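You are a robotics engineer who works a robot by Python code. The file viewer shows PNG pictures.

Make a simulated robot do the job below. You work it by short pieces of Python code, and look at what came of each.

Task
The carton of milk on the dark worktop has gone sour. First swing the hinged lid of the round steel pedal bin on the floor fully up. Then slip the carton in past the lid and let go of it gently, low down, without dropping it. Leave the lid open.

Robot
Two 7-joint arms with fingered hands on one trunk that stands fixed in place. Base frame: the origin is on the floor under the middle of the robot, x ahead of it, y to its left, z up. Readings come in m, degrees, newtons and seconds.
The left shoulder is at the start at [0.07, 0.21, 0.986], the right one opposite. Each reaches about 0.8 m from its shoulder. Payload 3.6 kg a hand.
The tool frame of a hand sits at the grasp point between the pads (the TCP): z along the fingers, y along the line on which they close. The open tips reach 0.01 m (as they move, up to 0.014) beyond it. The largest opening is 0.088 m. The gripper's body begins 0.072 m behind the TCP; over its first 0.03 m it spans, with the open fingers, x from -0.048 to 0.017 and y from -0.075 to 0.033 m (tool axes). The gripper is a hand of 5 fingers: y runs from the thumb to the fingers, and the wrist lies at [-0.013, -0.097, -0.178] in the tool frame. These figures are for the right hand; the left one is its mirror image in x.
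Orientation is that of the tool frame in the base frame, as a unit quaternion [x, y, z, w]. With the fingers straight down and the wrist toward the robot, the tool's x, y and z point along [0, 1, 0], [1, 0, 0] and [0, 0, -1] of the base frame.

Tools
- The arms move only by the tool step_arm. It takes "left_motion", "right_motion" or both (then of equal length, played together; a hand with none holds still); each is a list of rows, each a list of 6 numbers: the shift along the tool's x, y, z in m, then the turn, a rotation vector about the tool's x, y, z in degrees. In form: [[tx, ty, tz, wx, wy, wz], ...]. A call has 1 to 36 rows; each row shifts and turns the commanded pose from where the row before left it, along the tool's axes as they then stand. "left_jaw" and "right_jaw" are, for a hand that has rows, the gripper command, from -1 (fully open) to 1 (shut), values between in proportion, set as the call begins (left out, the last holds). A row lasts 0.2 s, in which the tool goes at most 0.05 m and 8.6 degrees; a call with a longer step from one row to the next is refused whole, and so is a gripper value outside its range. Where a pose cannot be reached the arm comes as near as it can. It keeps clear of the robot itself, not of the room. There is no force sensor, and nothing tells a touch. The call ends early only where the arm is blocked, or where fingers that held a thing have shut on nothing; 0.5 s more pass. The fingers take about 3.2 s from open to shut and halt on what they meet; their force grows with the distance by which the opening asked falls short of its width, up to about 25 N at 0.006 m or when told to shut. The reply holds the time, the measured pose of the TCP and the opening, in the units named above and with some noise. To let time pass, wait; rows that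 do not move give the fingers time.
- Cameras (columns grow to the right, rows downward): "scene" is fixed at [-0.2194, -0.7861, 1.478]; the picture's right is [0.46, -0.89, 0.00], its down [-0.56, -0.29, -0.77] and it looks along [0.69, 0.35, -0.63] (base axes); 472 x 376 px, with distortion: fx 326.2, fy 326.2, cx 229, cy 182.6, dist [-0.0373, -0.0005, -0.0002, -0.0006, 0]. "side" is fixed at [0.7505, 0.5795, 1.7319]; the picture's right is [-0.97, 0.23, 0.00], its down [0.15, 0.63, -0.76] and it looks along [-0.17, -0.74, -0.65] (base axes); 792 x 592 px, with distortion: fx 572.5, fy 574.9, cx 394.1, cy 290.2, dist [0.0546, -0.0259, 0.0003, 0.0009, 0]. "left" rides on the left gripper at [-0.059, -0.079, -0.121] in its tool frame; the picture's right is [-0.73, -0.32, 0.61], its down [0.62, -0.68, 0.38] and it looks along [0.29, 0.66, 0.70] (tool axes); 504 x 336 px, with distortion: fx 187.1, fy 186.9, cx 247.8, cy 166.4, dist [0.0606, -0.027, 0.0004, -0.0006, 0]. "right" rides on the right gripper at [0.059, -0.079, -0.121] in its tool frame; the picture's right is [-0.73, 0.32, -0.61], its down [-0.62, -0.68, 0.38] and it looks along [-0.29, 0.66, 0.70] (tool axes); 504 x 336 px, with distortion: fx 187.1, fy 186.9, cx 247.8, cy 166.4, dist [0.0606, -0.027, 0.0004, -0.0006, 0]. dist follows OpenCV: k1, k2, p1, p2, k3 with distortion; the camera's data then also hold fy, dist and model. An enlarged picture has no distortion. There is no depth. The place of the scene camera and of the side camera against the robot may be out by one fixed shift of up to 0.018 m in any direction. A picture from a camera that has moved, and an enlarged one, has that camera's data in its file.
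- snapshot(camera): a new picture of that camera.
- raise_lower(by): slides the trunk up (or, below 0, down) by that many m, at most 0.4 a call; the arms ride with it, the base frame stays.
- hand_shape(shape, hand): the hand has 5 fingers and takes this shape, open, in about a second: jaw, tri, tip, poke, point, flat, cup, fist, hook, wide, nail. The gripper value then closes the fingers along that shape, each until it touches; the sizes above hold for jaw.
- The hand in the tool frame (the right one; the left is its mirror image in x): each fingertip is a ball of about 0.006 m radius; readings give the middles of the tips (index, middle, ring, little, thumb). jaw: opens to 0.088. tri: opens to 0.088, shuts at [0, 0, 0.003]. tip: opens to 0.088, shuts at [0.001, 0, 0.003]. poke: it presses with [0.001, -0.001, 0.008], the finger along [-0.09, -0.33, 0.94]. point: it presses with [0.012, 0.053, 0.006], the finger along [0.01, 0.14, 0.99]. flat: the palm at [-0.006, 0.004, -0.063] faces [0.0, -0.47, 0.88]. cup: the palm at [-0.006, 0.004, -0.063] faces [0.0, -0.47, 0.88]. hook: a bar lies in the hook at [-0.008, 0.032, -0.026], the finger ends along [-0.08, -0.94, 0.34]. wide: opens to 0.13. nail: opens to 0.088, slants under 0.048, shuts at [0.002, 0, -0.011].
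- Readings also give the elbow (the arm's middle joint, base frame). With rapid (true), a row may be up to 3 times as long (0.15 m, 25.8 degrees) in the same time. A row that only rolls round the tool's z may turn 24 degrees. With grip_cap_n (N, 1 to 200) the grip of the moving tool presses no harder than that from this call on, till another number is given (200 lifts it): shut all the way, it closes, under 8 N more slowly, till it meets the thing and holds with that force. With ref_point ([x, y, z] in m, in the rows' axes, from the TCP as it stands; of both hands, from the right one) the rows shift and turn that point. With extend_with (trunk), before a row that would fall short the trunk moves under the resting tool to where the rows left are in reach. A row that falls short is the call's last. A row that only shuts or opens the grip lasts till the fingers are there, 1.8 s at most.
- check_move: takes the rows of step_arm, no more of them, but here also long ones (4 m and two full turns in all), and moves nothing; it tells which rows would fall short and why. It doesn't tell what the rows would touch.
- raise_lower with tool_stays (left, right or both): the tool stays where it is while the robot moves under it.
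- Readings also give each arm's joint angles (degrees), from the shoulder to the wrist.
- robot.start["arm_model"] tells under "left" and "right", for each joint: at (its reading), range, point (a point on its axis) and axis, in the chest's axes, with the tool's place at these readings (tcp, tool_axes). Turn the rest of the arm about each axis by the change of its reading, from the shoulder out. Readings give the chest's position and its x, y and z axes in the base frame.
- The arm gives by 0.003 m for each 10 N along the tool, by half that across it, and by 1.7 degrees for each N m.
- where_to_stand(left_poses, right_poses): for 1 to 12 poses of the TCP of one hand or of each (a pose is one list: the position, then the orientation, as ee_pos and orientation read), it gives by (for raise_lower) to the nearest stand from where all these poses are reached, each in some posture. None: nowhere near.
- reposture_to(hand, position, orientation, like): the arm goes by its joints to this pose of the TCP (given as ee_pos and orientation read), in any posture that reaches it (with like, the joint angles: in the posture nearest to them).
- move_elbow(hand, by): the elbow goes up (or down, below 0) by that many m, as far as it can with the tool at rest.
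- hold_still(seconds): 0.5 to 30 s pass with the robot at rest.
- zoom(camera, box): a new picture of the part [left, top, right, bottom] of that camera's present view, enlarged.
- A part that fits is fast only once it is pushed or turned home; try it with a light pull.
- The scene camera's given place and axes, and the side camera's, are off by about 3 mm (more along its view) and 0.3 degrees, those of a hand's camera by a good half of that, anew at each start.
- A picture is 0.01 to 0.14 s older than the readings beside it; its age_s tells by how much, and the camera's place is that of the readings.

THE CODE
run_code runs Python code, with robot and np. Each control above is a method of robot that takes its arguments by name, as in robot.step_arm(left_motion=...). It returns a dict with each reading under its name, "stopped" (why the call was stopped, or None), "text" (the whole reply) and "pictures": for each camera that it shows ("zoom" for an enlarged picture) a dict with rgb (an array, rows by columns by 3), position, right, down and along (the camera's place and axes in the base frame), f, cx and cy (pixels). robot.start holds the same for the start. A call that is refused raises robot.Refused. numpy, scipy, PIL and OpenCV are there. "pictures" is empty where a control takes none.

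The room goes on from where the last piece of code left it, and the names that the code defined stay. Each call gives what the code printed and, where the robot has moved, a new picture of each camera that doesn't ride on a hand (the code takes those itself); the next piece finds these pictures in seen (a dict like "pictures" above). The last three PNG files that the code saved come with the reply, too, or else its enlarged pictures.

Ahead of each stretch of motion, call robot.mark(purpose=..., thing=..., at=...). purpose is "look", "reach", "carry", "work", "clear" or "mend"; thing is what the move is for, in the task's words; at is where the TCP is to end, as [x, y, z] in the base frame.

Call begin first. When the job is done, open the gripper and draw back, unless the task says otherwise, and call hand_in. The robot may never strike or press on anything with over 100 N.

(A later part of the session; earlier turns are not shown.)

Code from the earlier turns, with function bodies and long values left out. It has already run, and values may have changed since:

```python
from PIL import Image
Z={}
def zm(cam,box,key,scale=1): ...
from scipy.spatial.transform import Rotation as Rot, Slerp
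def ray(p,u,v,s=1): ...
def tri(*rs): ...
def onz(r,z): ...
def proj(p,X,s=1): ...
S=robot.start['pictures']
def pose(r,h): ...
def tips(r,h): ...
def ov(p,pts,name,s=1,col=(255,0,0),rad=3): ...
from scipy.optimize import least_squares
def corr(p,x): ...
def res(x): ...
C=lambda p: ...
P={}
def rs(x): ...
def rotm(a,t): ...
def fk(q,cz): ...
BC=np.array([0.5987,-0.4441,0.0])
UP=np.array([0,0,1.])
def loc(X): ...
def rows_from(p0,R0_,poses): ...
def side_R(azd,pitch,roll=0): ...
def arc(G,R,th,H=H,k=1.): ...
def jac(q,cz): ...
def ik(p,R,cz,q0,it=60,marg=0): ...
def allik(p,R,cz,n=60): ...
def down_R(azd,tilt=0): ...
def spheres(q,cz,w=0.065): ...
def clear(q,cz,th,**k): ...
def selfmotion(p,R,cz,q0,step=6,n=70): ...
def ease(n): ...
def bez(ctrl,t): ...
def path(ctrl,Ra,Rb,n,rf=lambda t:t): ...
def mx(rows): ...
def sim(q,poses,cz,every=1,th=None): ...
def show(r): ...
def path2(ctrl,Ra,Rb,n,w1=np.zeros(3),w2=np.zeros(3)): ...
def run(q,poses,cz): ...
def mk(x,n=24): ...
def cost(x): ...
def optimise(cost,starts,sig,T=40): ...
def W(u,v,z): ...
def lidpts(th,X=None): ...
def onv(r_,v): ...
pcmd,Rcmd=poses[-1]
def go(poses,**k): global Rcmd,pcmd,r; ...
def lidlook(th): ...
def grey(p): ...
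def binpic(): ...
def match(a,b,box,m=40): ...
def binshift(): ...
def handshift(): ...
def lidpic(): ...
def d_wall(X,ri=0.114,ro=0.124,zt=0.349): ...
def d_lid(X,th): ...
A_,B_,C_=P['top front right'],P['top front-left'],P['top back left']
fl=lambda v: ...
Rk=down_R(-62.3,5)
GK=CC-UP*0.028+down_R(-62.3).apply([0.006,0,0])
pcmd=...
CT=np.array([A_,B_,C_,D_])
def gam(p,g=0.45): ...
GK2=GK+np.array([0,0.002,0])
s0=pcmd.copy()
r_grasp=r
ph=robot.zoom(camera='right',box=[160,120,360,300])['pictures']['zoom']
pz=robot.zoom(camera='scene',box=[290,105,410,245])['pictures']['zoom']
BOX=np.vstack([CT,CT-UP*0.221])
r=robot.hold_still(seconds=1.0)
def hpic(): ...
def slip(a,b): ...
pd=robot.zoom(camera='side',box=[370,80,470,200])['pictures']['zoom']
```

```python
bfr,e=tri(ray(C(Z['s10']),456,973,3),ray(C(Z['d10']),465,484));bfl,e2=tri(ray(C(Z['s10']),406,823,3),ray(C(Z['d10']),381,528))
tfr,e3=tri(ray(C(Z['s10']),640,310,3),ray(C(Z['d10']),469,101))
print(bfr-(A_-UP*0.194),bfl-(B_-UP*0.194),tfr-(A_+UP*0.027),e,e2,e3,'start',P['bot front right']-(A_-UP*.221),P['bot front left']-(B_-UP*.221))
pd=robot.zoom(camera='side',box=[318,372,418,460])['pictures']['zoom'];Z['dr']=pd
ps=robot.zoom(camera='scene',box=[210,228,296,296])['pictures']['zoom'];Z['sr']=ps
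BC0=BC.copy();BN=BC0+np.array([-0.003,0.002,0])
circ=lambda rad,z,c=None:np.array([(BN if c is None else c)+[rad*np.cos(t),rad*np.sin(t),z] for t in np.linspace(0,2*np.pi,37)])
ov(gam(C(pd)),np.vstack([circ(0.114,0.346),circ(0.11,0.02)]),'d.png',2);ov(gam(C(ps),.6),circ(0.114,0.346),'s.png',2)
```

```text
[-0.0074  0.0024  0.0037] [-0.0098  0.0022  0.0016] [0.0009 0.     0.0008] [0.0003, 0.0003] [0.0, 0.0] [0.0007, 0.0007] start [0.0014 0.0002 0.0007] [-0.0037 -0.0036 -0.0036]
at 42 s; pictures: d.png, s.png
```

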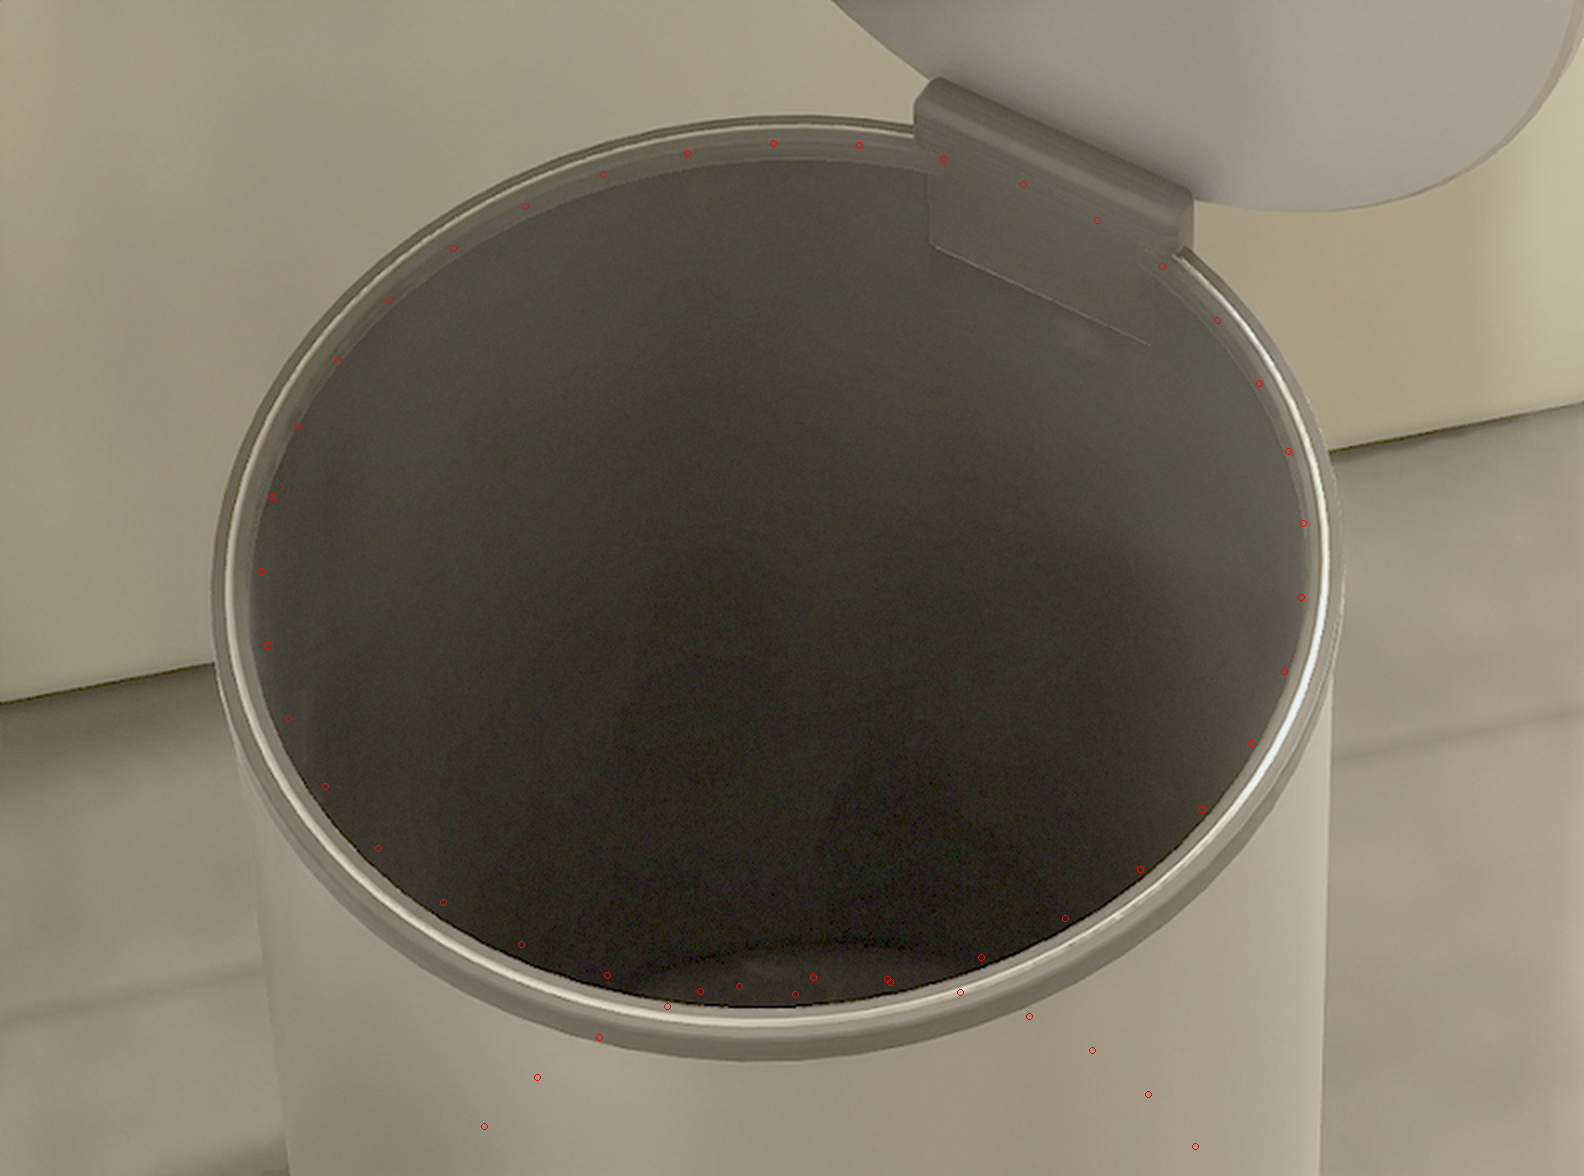

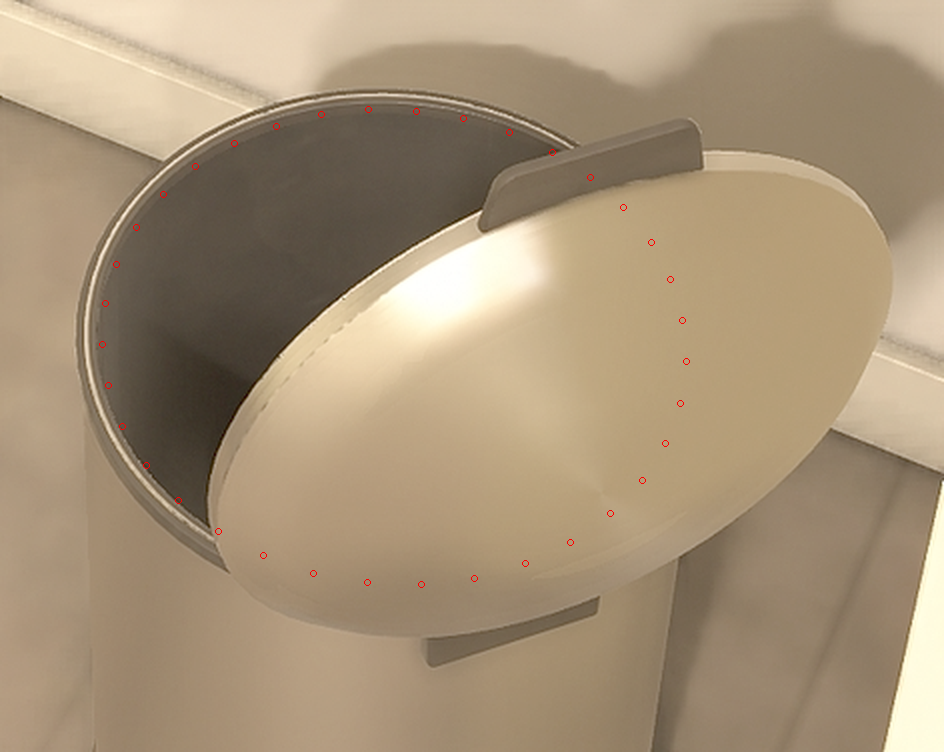

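```python
BN=np.array([0.5962,-0.4420,0]);BC=BN.copy()
for rad in (0.105,0.11,0.116):
    o,d=ray(C(Z['dr']),810,943,2);print(rad,least_squares(lambda z:np.hypot(*(onz((o,d),z[0])-BN)[:2])-rad,[0.03]).x)
a_=np.array([-0.0085,0.004,-0.221]);a_/=np.linalg.norm(a_);Rfix=Rot.from_rotvec(np.cross(a_,-UP))
q_now=np.array(r['right_joint angles']);cz=r['chest position'][2]
for dyaw in (0,10):
  Rb=Rot.from_euler('z',dyaw,degrees=True)*Rfix*Rk
  for offy in (0.028,0.034):
    PB=BN+down_R(-62.3+dyaw).apply([-0.005,offy,0])
    carry=path([pcmd,pcmd+[0.04,0.10,0.015],PB+UP*1.12+[-0.03,-0.04,0],PB+UP*1.07],Rcmd,Rb,16)
    Q=run(q_now,carry,cz)
    for czb in (0.66,0.68):
        Q2=run(Q[-1],path([PB+UP*(1.07-cz+czb),PB+UP*0.218],Rb,Rb,16),czb)
        print(dyaw,offy,czb,None if Q2 is None else (Q[-1].round(),Q2[-1].round(),clear(Q2[-1],czb,95,w=0.088),min(clear(q,czb,95)[0] for q in Q2),min(clear(q,czb,95)[2] for q in Q2)))
```

```text
0.105 [0.0431]
0.11 [0.0358]
0.116 [0.027]
0 0.028 0.66 (array([ 102.,  -11.,   85.,   67., -100.,  -67.,    6.]), array([ 64.,  -2.,  96.,  43., -90., -34.,  26.]), (np.float64(0.01), 'fing', np.float64(0.064), 'hand1'), np.float64(0.017), np.float64(0.046))
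0 0.028 0.68 (array([ 102.,  -11.,   85.,   67., -100.,  -67.,    6.]), array([ 61.,   1.,  94.,  36., -92., -34.,  33.]), (np.float64(0.01), 'fing', np.float64(0.064), 'hand1'), np.float64(0.017), np.float64(0.046))
0 0.034 0.66 (array([ 102.,  -10.,   85.,   65., -100.,  -67.,    7.]), array([ 63.,   0.,  95.,  40., -91., -35.,  28.]), (np.float64(0.004), 'fing', np.float64(0.062), 'hand1'), np.float64(0.014), np.float64(0.044))
0 0.034 0.68 (array([ 102.,  -10.,   85.,   65., -100.,  -67.,    7.]), array([ 60.,   4.,  93.,  32., -94., -34.,  36.]), (np.float64(0.004), 'fing', np.float64(0.062), 'hand1'), np.float64(0.014), np.float64(0.044))
10 0.028 0.66 (array([104., -11.,  88.,  68., -96., -65.,  -6.]), array([ 66.,  -1., 102.,  45., -82., -31.,   5.]), (np.float64(0.01), 'fing', np.float64(0.055), 'wrist'), np.float64(0.017), np.float64(0.055))
10 0.028 0.68 (array([104., -11.,  88.,  68., -96., -65.,  -6.]), array([ 63.,   2., 101.,  38., -85., -29.,  12.]), (np.float64(0.01), 'fing', np.float64(0.055), 'wrist'), np.float64(0.017), np.float64(0.055))
10 0.034 0.66 (array([104., -10.,  88.,  66., -96., -65.,  -5.]), array([ 65.,   1., 101.,  42., -84., -31.,   8.]), (np.float64(0.004), 'fing', np.float64(0.055), 'wrist'), np.float64(0.014), np.float64(0.054))
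10 0.034 0.68 (array([104., -10.,  88.,  66., -96., -65.,  -5.]), array([ 62.,   4.,  99.,  34., -87., -30.,  16.]), (np.float64(0.004), 'fing', np.float64(0.055), 'wrist'), np.float64(0.014), np.float64(0.054))
at 42 s; pictures: none, as the robot has not moved
```

```python
Rb=Rfix*Rk;PB=BN+down_R(-62.3).apply([-0.004,0.026,0])
carry=path([pcmd,pcmd+[0.04,0.10,0.015],PB+UP*1.12+[-0.03,-0.04,0],PB+UP*1.07],Rcmd,Rb,17)
chk=robot.check_move(right_motion=rows_from(pcmd,Rcmd,carry+[(PB+UP*(0.205+0.46),Rb)]))['text'];print(chk)
assert chk.startswith('every')
go(carry);print(r['right_fingertips'],slip(Z['h10'],hpic()))
ps=robot.snapshot(camera='right')['pictures']['right'];uv=proj(ps,np.vstack([circ(0.125,0.346),circ(0.125,0.0)]));print(uv.min(0),uv.max(0))
pb=robot.zoom(camera='right',box=[int(v) for v in np.clip(np.r_[uv.min(0)-8,uv.max(0)+8],0,[504,336,504,336])])['pictures']['zoom'];Z['b7']=pb
ov(gam(pb),np.vstack([circ(0.116,0.346),circ(0.116,0.027)]),'b.png',2)
```

```text
every row is in reach
right fingertips at the last pose, as now bent (base frame): [[0.628, -0.503, 0.659], [0.612, -0.504, 0.659], [0.599, -0.511, 0.663], [0.59, -0.517, 0.674], [0.584, -0.432, 0.665]]
(17, np.float64(0.037), np.float64(0.2))
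t 46.2 stopped None p [ 0.6043 -0.4687  1.0703] z [-0.005  0.063 -0.998] y [ 0.466 -0.883 -0.058] w 0.0718 q [102.1, -12.3, 84.7, 68.7, -99.7, -67.8, 5.2] el [0.3695, -0.1725, 1.1918] chest [0.0035, -0.0017, 1.1275]
err [-0.0004 -0.0018  0.0003] [0.2  0.17 0.04]
[[0.005, 0.0389, 0.0043], [-0.0091, 0.0378, 0.0045], [-0.0231, 0.038, 0.0011], [-0.0351, 0.0372, -0.0109], [0.0004, -0.0371, 0.004]] [(4, -5, 0.98), (-17, -1, 0.39), (-4, -4, 0.9), (-2, -5, 0.33)]
[ 74.7156 216.6601] [162.7976 297.2604]
at 46 s; pictures: scene, side, b.png
```

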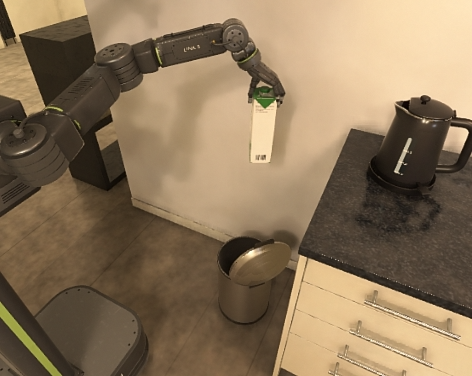

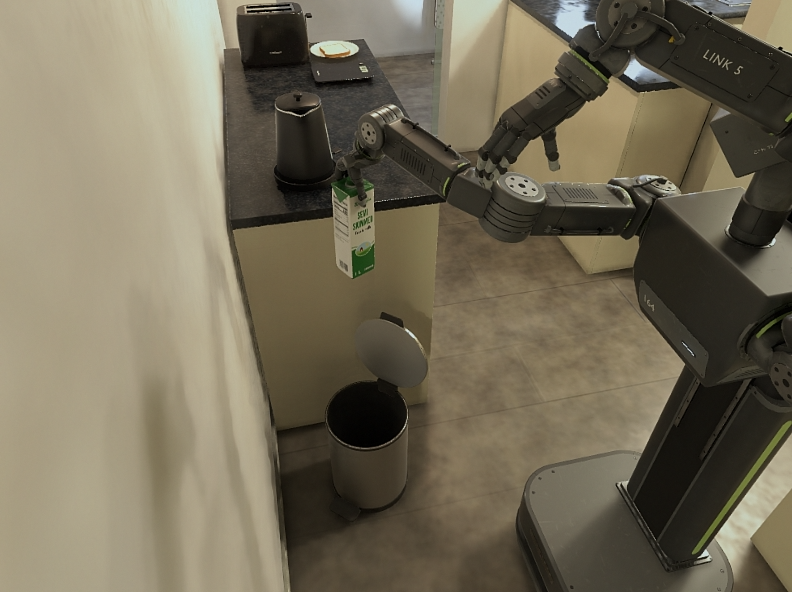

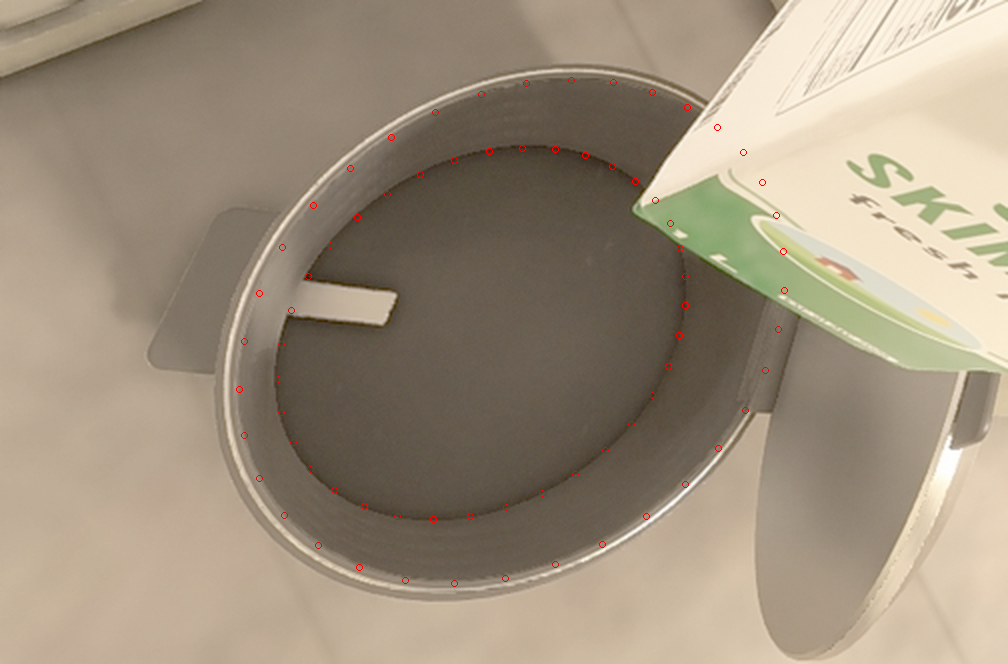

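```python
Z['h11']=hpic()
for by in (-0.4,-0.06):
    r=robot.raise_lower(by=by);show(r);pcmd=pcmd+UP*by
    assert r['stopped'] is None
Z['h12']=hpic();print(r['right_fingertips'],slip(Z['h11'],Z['h12']),slip(Z['h8'],Z['h12']))
pg,Rgr=pose(r_grasp,'right');BOXT=Rgr.inv().apply(BOX-pg)
p,R=pose(r,'right');BX=p+R.apply(BOXT)
def zbox(cam,pts,m=8):
    uv=proj(C(S[cam]),pts);return robot.zoom(camera=cam,box=[int(v) for v in np.r_[uv.min(0)-m,uv.max(0)+m]])['pictures']['zoom']
Z['d12']=zbox('side',BX,14);Z['s12']=zbox('scene',BX)
ov(C(Z['d12']),BX,'d.png',2);ov(C(Z['s12']),BX,'s.png',2);ov(Z['h12'],BX,'h.png',2)
print(BX)
```

```text
t 51.6 stopped None p [ 0.6036 -0.4677  0.6723] z [-0.005  0.063 -0.998] y [ 0.464 -0.884 -0.058] w 0.0729 q [102.9, -12.3, 85.5, 68.6, -100.7, -67.4, 5.3] el [0.3678, -0.1756, 0.794] chest [0.002, -0.0005, 0.7253]
t 53.0 stopped None p [ 0.603  -0.4684  0.6117] z [-0.003  0.063 -0.998] y [ 0.466 -0.883 -0.057] w 0.0731 q [102.9, -12.3, 85.8, 68.5, -100.9, -67.1, 5.4] el [0.3663, -0.1724, 0.7368] chest [0.0016, -0.0011, 0.6661]
[[0.0053, 0.0421, 0.0043], [-0.0099, 0.0381, 0.0042], [-0.024, 0.038, 0.0009], [-0.0351, 0.0372, -0.0109], [-0.0002, -0.0379, 0.0041]] [(-2, 0, 0.98), (-13, 25, 0.75), (2, 3, 0.92), (1, 1, 0.68)] [(0, 1, 1.0), (-6, -17, 0.61), (0, 7, 0.93), (-25, 22, 0.33)]
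[[ 0.5533 -0.4582  0.6364]
 [ 0.6118 -0.4276  0.6381]
 [ 0.6426 -0.4852  0.6394]
 [ 0.5832 -0.5162  0.6381]
 [ 0.5608 -0.4609  0.4156]
 [ 0.6193 -0.4303  0.4173]
 [ 0.6501 -0.4879  0.4186]
 [ 0.5907 -0.5189  0.4173]]
at 53 s; pictures: scene, side, d.png, s.png, h.png
```

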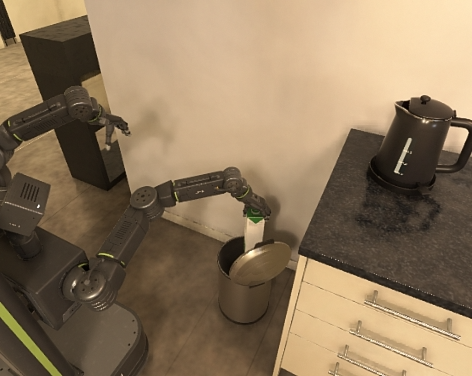

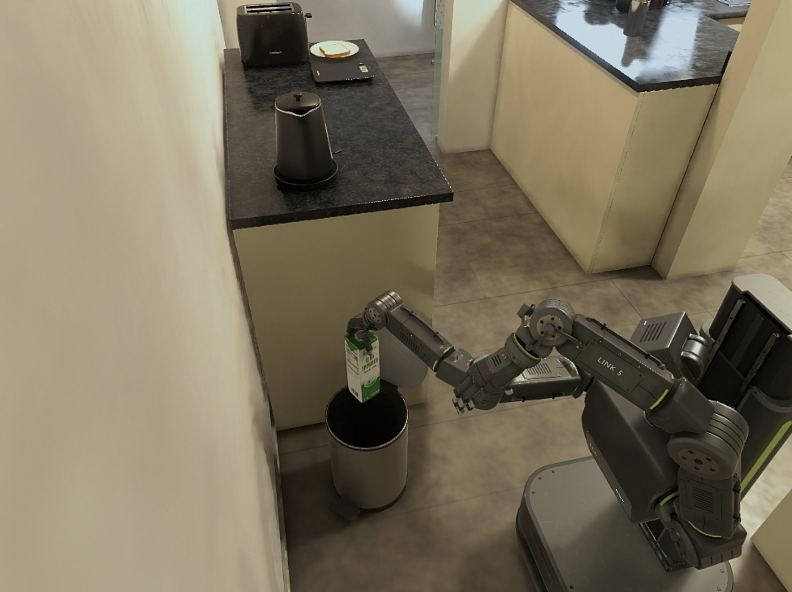

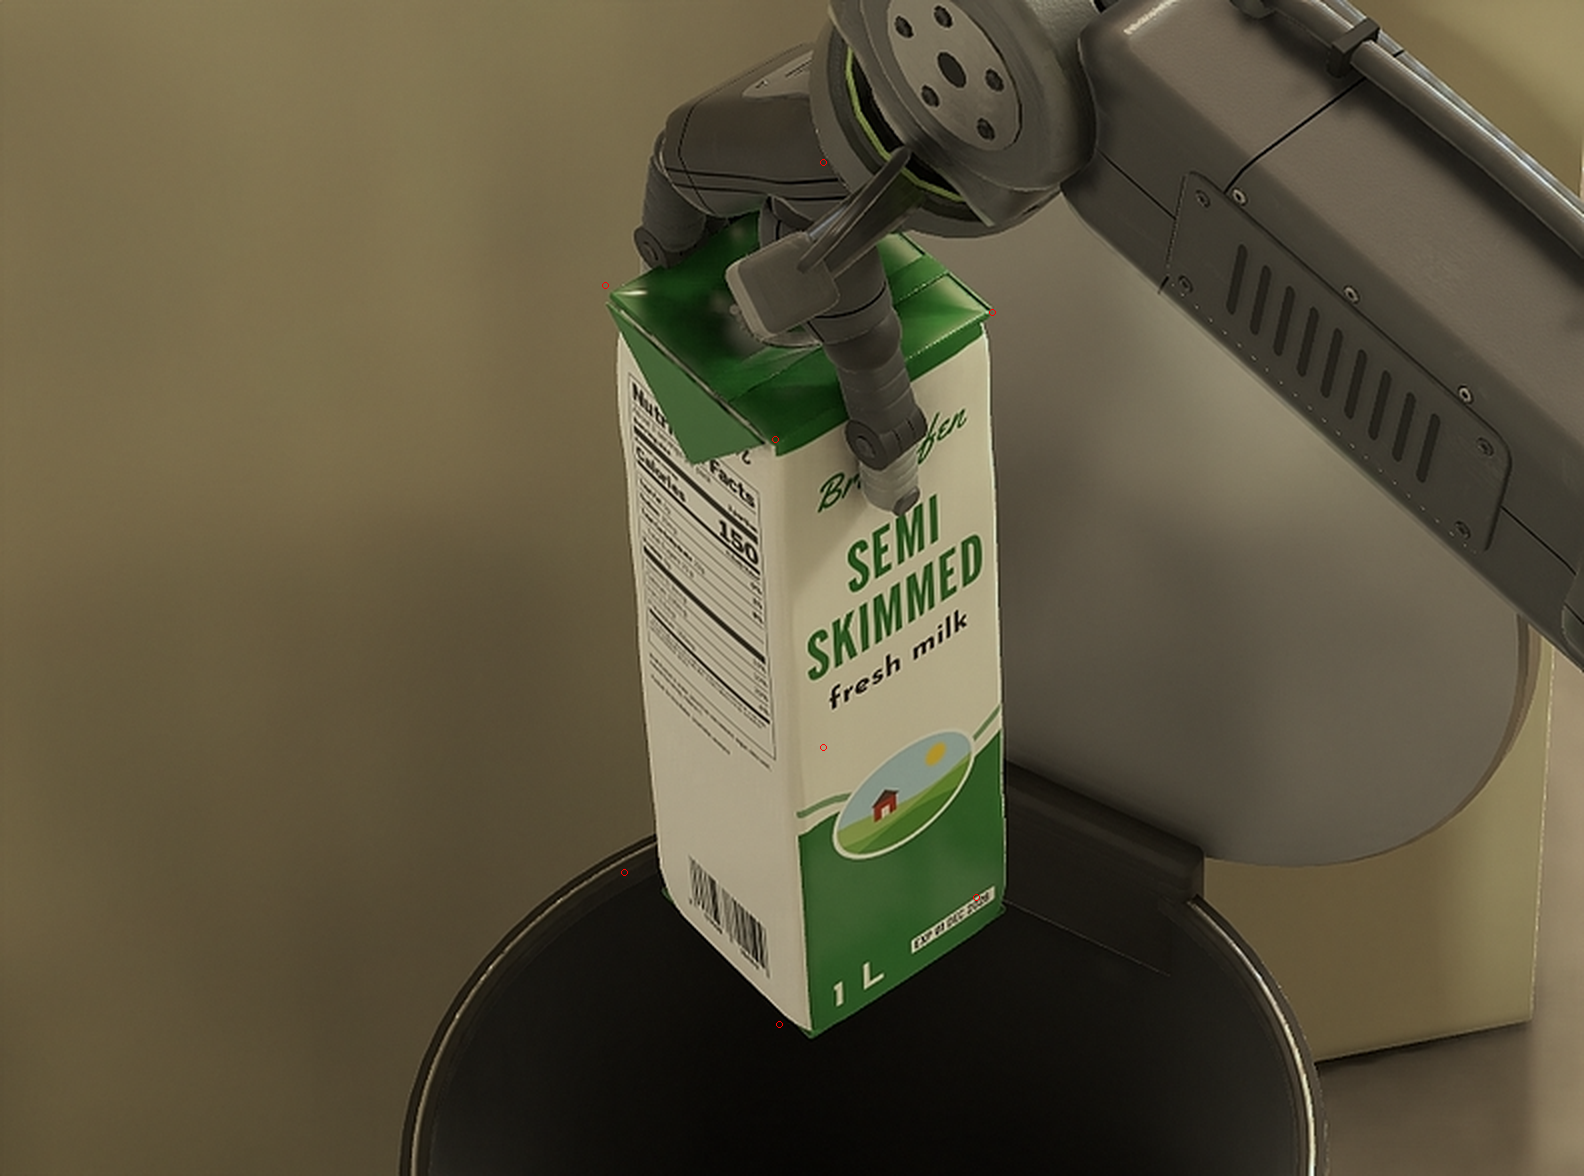

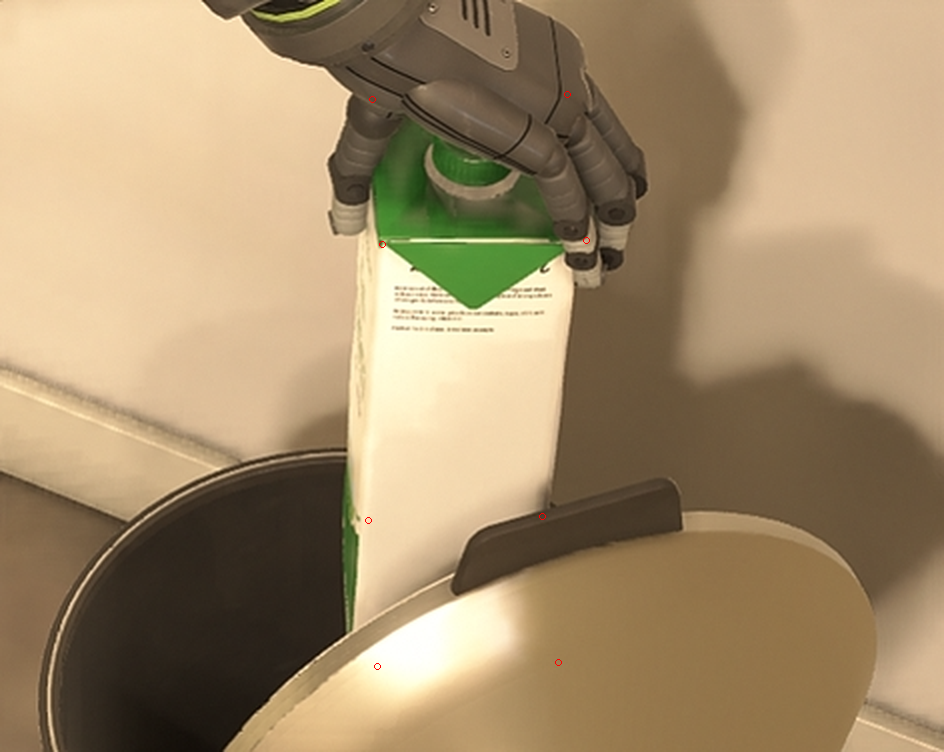

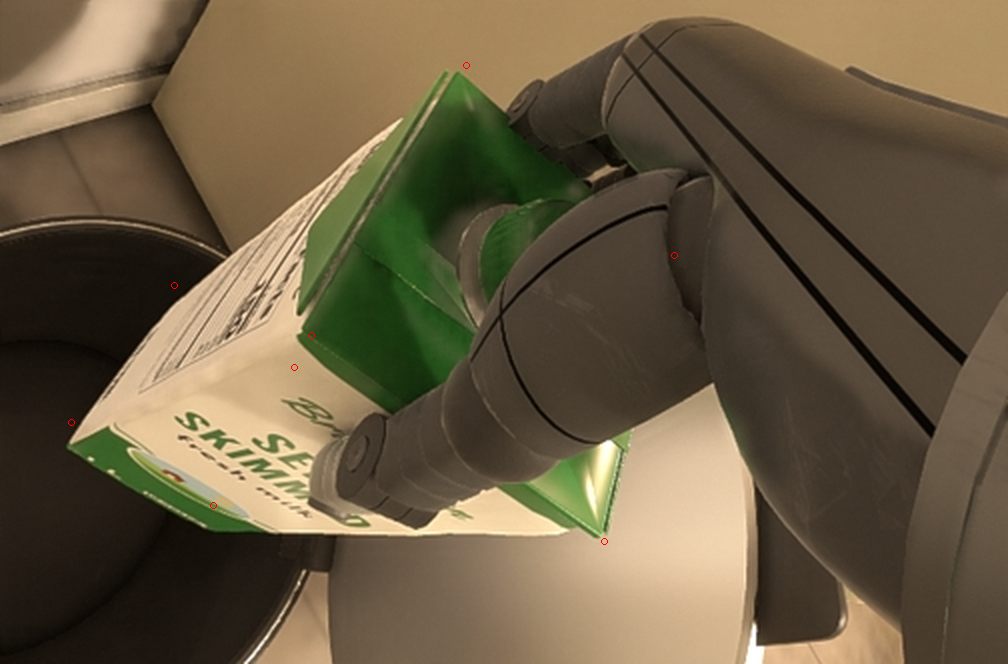

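```python
Z['f12']=robot.zoom(camera='right',box=[60,150,240,320])['pictures']['zoom']
ov(gam(Z['f12']),np.vstack([circ(0.116,0.346),circ(0.116,0.027)]),'b.png',2)
s0=pcmd.copy();ins=[(s0+(PB+UP*0.24-s0)*t,Rb) for t in ease(20)]
chk=robot.check_move(right_motion=rows_from(pcmd,Rcmd,ins+[(PB+UP*0.21,Rb)]))['text'];print(chk);assert chk.startswith('every')
Q=run(np.array(r['right_joint angles']),ins+[(PB+UP*0.215,Rb)],r['chest position'][2]);cl=[clear(q,r['chest position'][2],95) for q in Q];print(min(c[0] for c in cl),min(c[2] for c in cl),cl[-1])
assert min(c[0] for c in cl)>0.008
go(ins);Z['h13']=hpic();print(r['right_fingertips'],slip(Z['h12'],Z['h13']),clear(np.array(r['right_joint angles']),r['chest position'][2],95))
p,R=pose(r,'right');BX=p+R.apply(BOXT)
Z['f13']=robot.snapshot(camera='right')['pictures']['right'];ov(gam(Z['f13']),np.vstack([circ(0.116,0.027),BX]),'h.png',3)
pz=robot.zoom(camera='side',box=[300,340,480,530])['pictures']['zoom'];Z['d13']=pz;ov(gam(C(pz),.7),circ(0.116,0.346),'d.png',2)
```

```text
every row is in reach
right fingertips at the last pose, as now bent (base frame): [[0.627, -0.502, 0.205], [0.612, -0.505, 0.205], [0.599, -0.512, 0.207], [0.589, -0.517, 0.219], [0.585, -0.434, 0.209]]
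0.015 0.047 (np.float64(0.015), 'cam', np.float64(0.066), 'hand1')
(20, np.float64(0.029), np.float64(0.0))
t 57.8 stopped None p [ 0.602  -0.4661  0.2397] z [-0.006  0.066 -0.998] y [ 0.462 -0.885 -0.062] w 0.0738 q [77.2, -1.2, 122.9, 50.8, -115.5, -23.6, 24.2] el [0.3662, -0.224, 0.5815] chest [0.0016, -0.0012, 0.6665]
err [-0.0027  0.0008 -0.0003] [ 0.42  0.23 -0.21]
[[0.0053, 0.0421, 0.0043], [-0.0105, 0.0369, 0.0048], [-0.0229, 0.0384, 0.0002], [-0.0351, 0.0372, -0.0109], [-0.0004, -0.038, 0.0042]] [(2, 2, 0.97), (3, 19, 0.85), (0, 1, 0.62), (-6, -23, 0.27)] (np.float64(0.022), 'fing', np.float64(0.058), 'hand5')
at 58 s; pictures: scene, side, b.png, h.png, d.png
```

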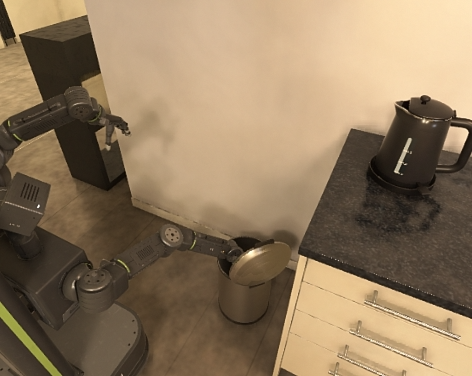

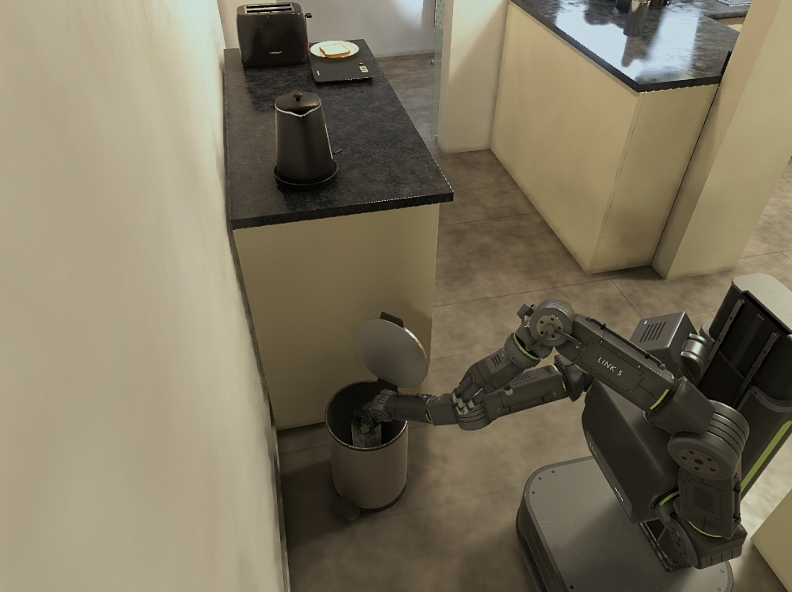

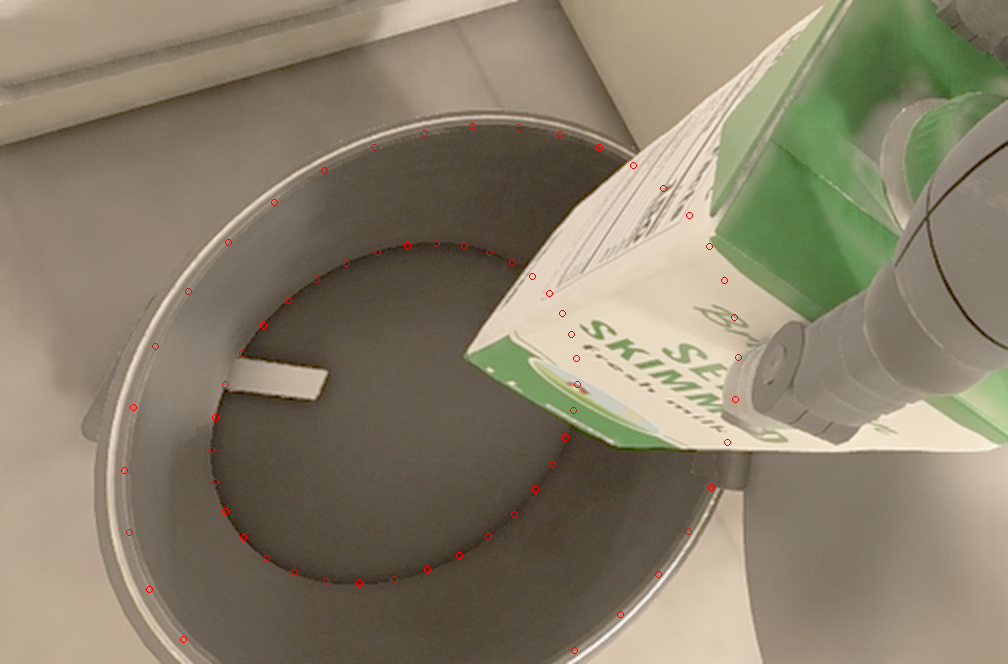

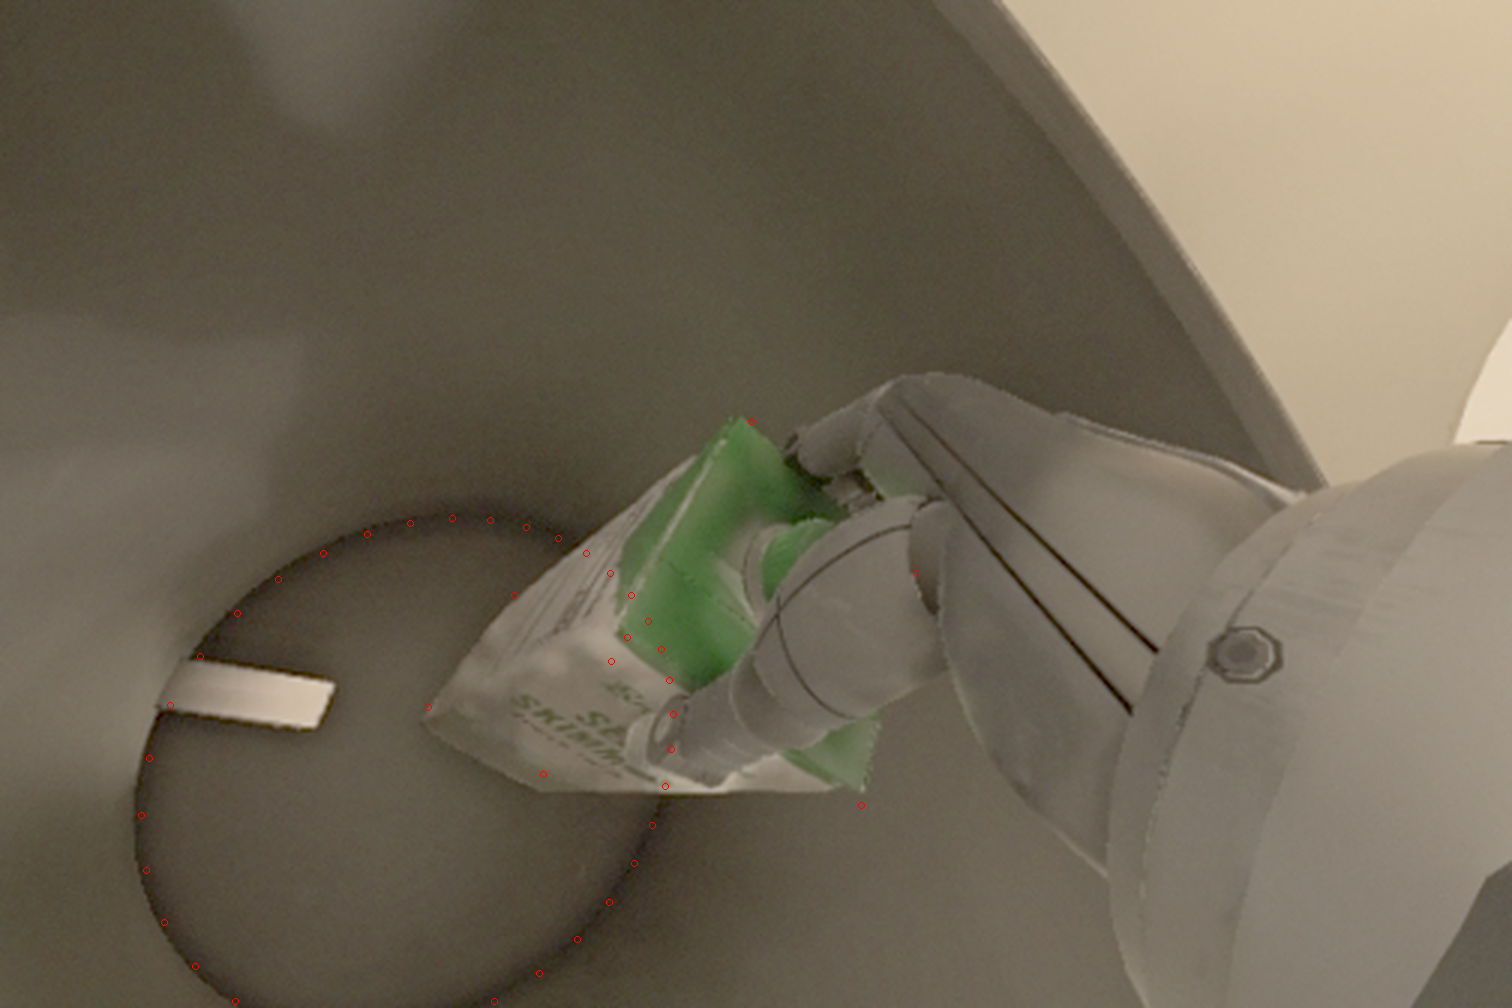

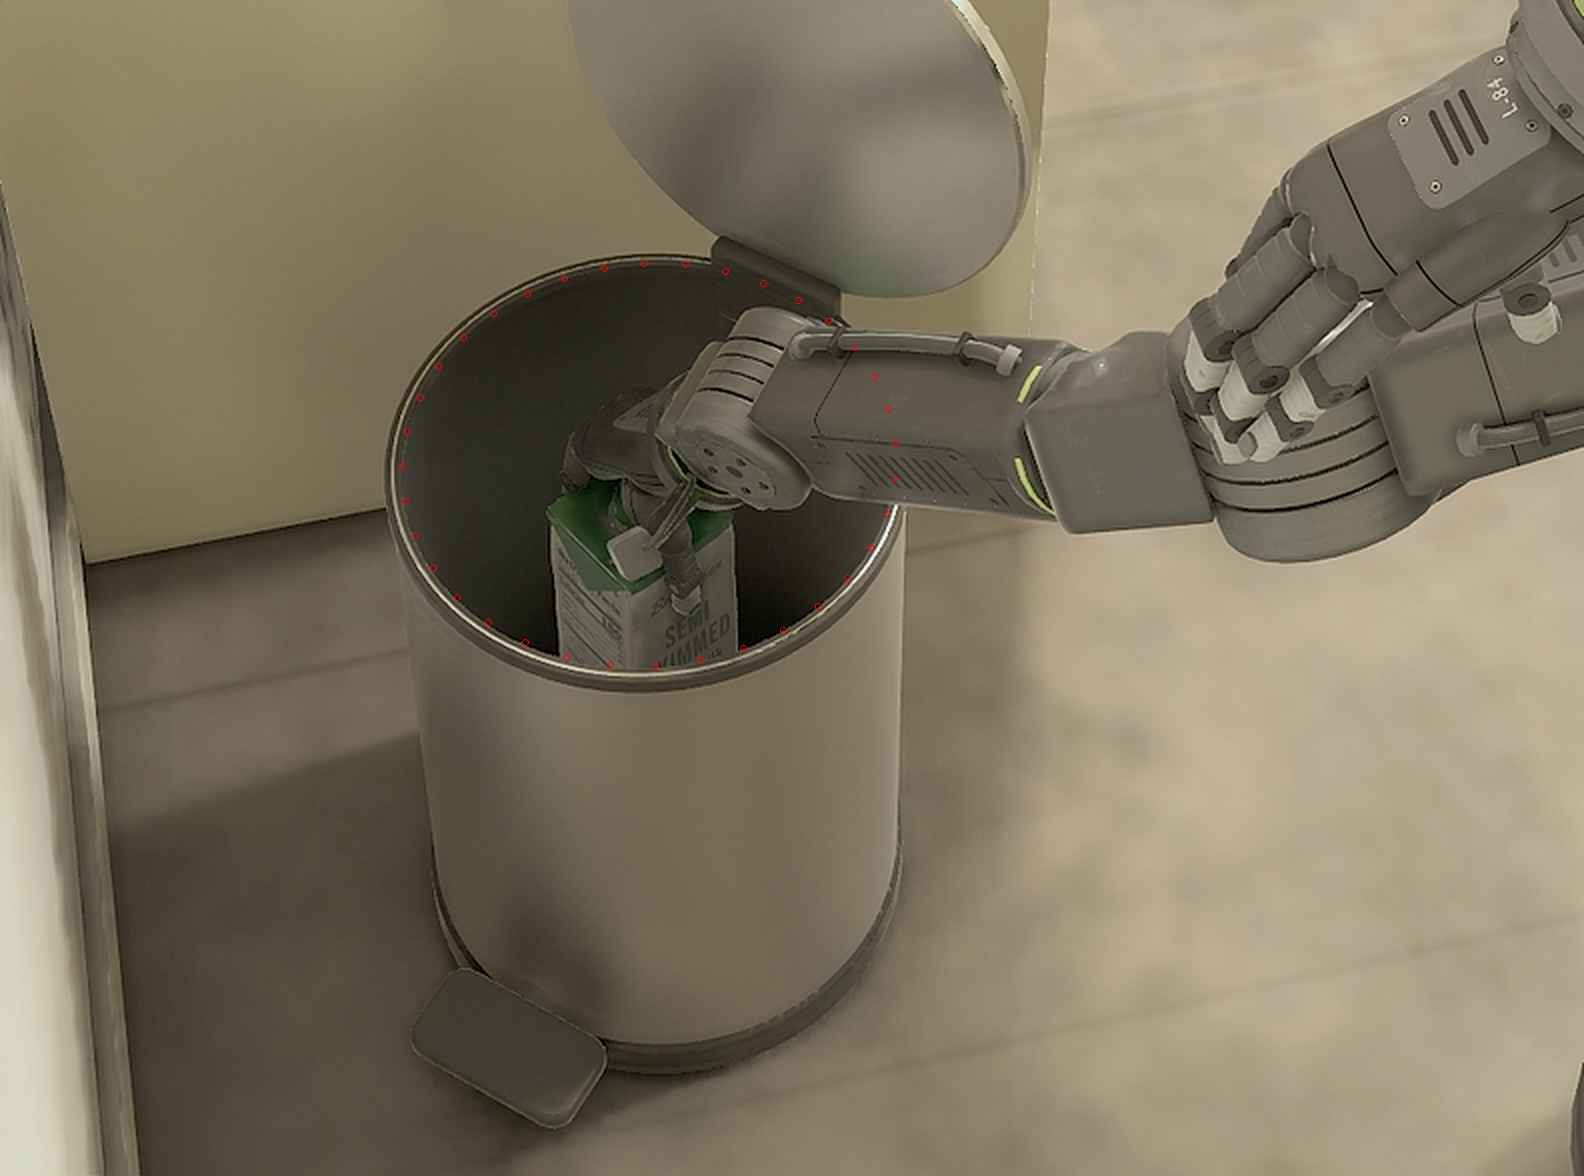

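```python
def cpic():
    p=robot.zoom(camera='side',box=[340,405,400,452])['pictures']['zoom'];return gam(p,.6)
c0=cpic();uv=proj(C(c0),(BX[0]+BX[1])/2-UP*0.06)[0].astype(int);cb=(uv[0]-70,uv[1]-25,uv[0]+60,uv[1]+35)
ppm=(proj(C(c0),BX[1]-UP*0.01)-proj(C(c0),BX[1]))[0]/10;print('px/mm',ppm,cb)
zc=0.24;prev=c0
for dz,n in ((0.013,3),(0.003,1),(0.003,1),(0.003,1)):
    go([(PB+UP*(zc-dz*t),Rb) for t in ease(n)]);zc-=dz
    c1=cpic();m=match(grey(c0),grey(c1),cb,70);drop=m[1]/ppm[1];print('cmd z',zc,'cmd drop',round((0.24-zc)*1000,1),'carton drop mm',round(drop,1),m,r['right_fingertips'])
    if (0.24-zc)*1000-drop>1.8 or r['stopped']: break
Image.fromarray(np.hstack([c0['rgb'],c1['rgb']])).save('c.png')
p,R=pose(r,'right');BX=p+R.apply(BOXT)
Z['f14']=robot.zoom(camera='right',box=[30,150,280,336])['pictures']['zoom'];ov(gam(Z['f14'],.4),circ(0.117,0.03),'h.png',3)
```

```text
px/mm [0.1418 2.4636] (np.int64(366), np.int64(418), np.int64(496), np.int64(478))
(3, np.float64(0.007), np.float64(0.0))
t 58.8 stopped None p [ 0.6035 -0.4681  0.2285] z [-0.006  0.064 -0.998] y [ 0.462 -0.885 -0.06 ] w 0.0731 q [74.4, -0.2, 121.1, 47.1, -115.8, -24.3, 27.2] el [0.3596, -0.2308, 0.5695] chest [0.0016, -0.0013, 0.6665]
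err [-0.0012 -0.0012  0.0015] [ 0.31  0.2  -0.21]
cmd z 0.22699999999999998 cmd drop 13.0 carton drop mm 11.0 (np.int64(-4), np.int64(27), 0.95) [[0.0053, 0.0421, 0.0043], [-0.0105, 0.0369, 0.0048], [-0.0229, 0.0384, 0.0002], [-0.0351, 0.0372, -0.0109], [-0.0001, -0.0372, 0.0041]]
at 59 s; pictures: scene, side, c.png, h.png
```

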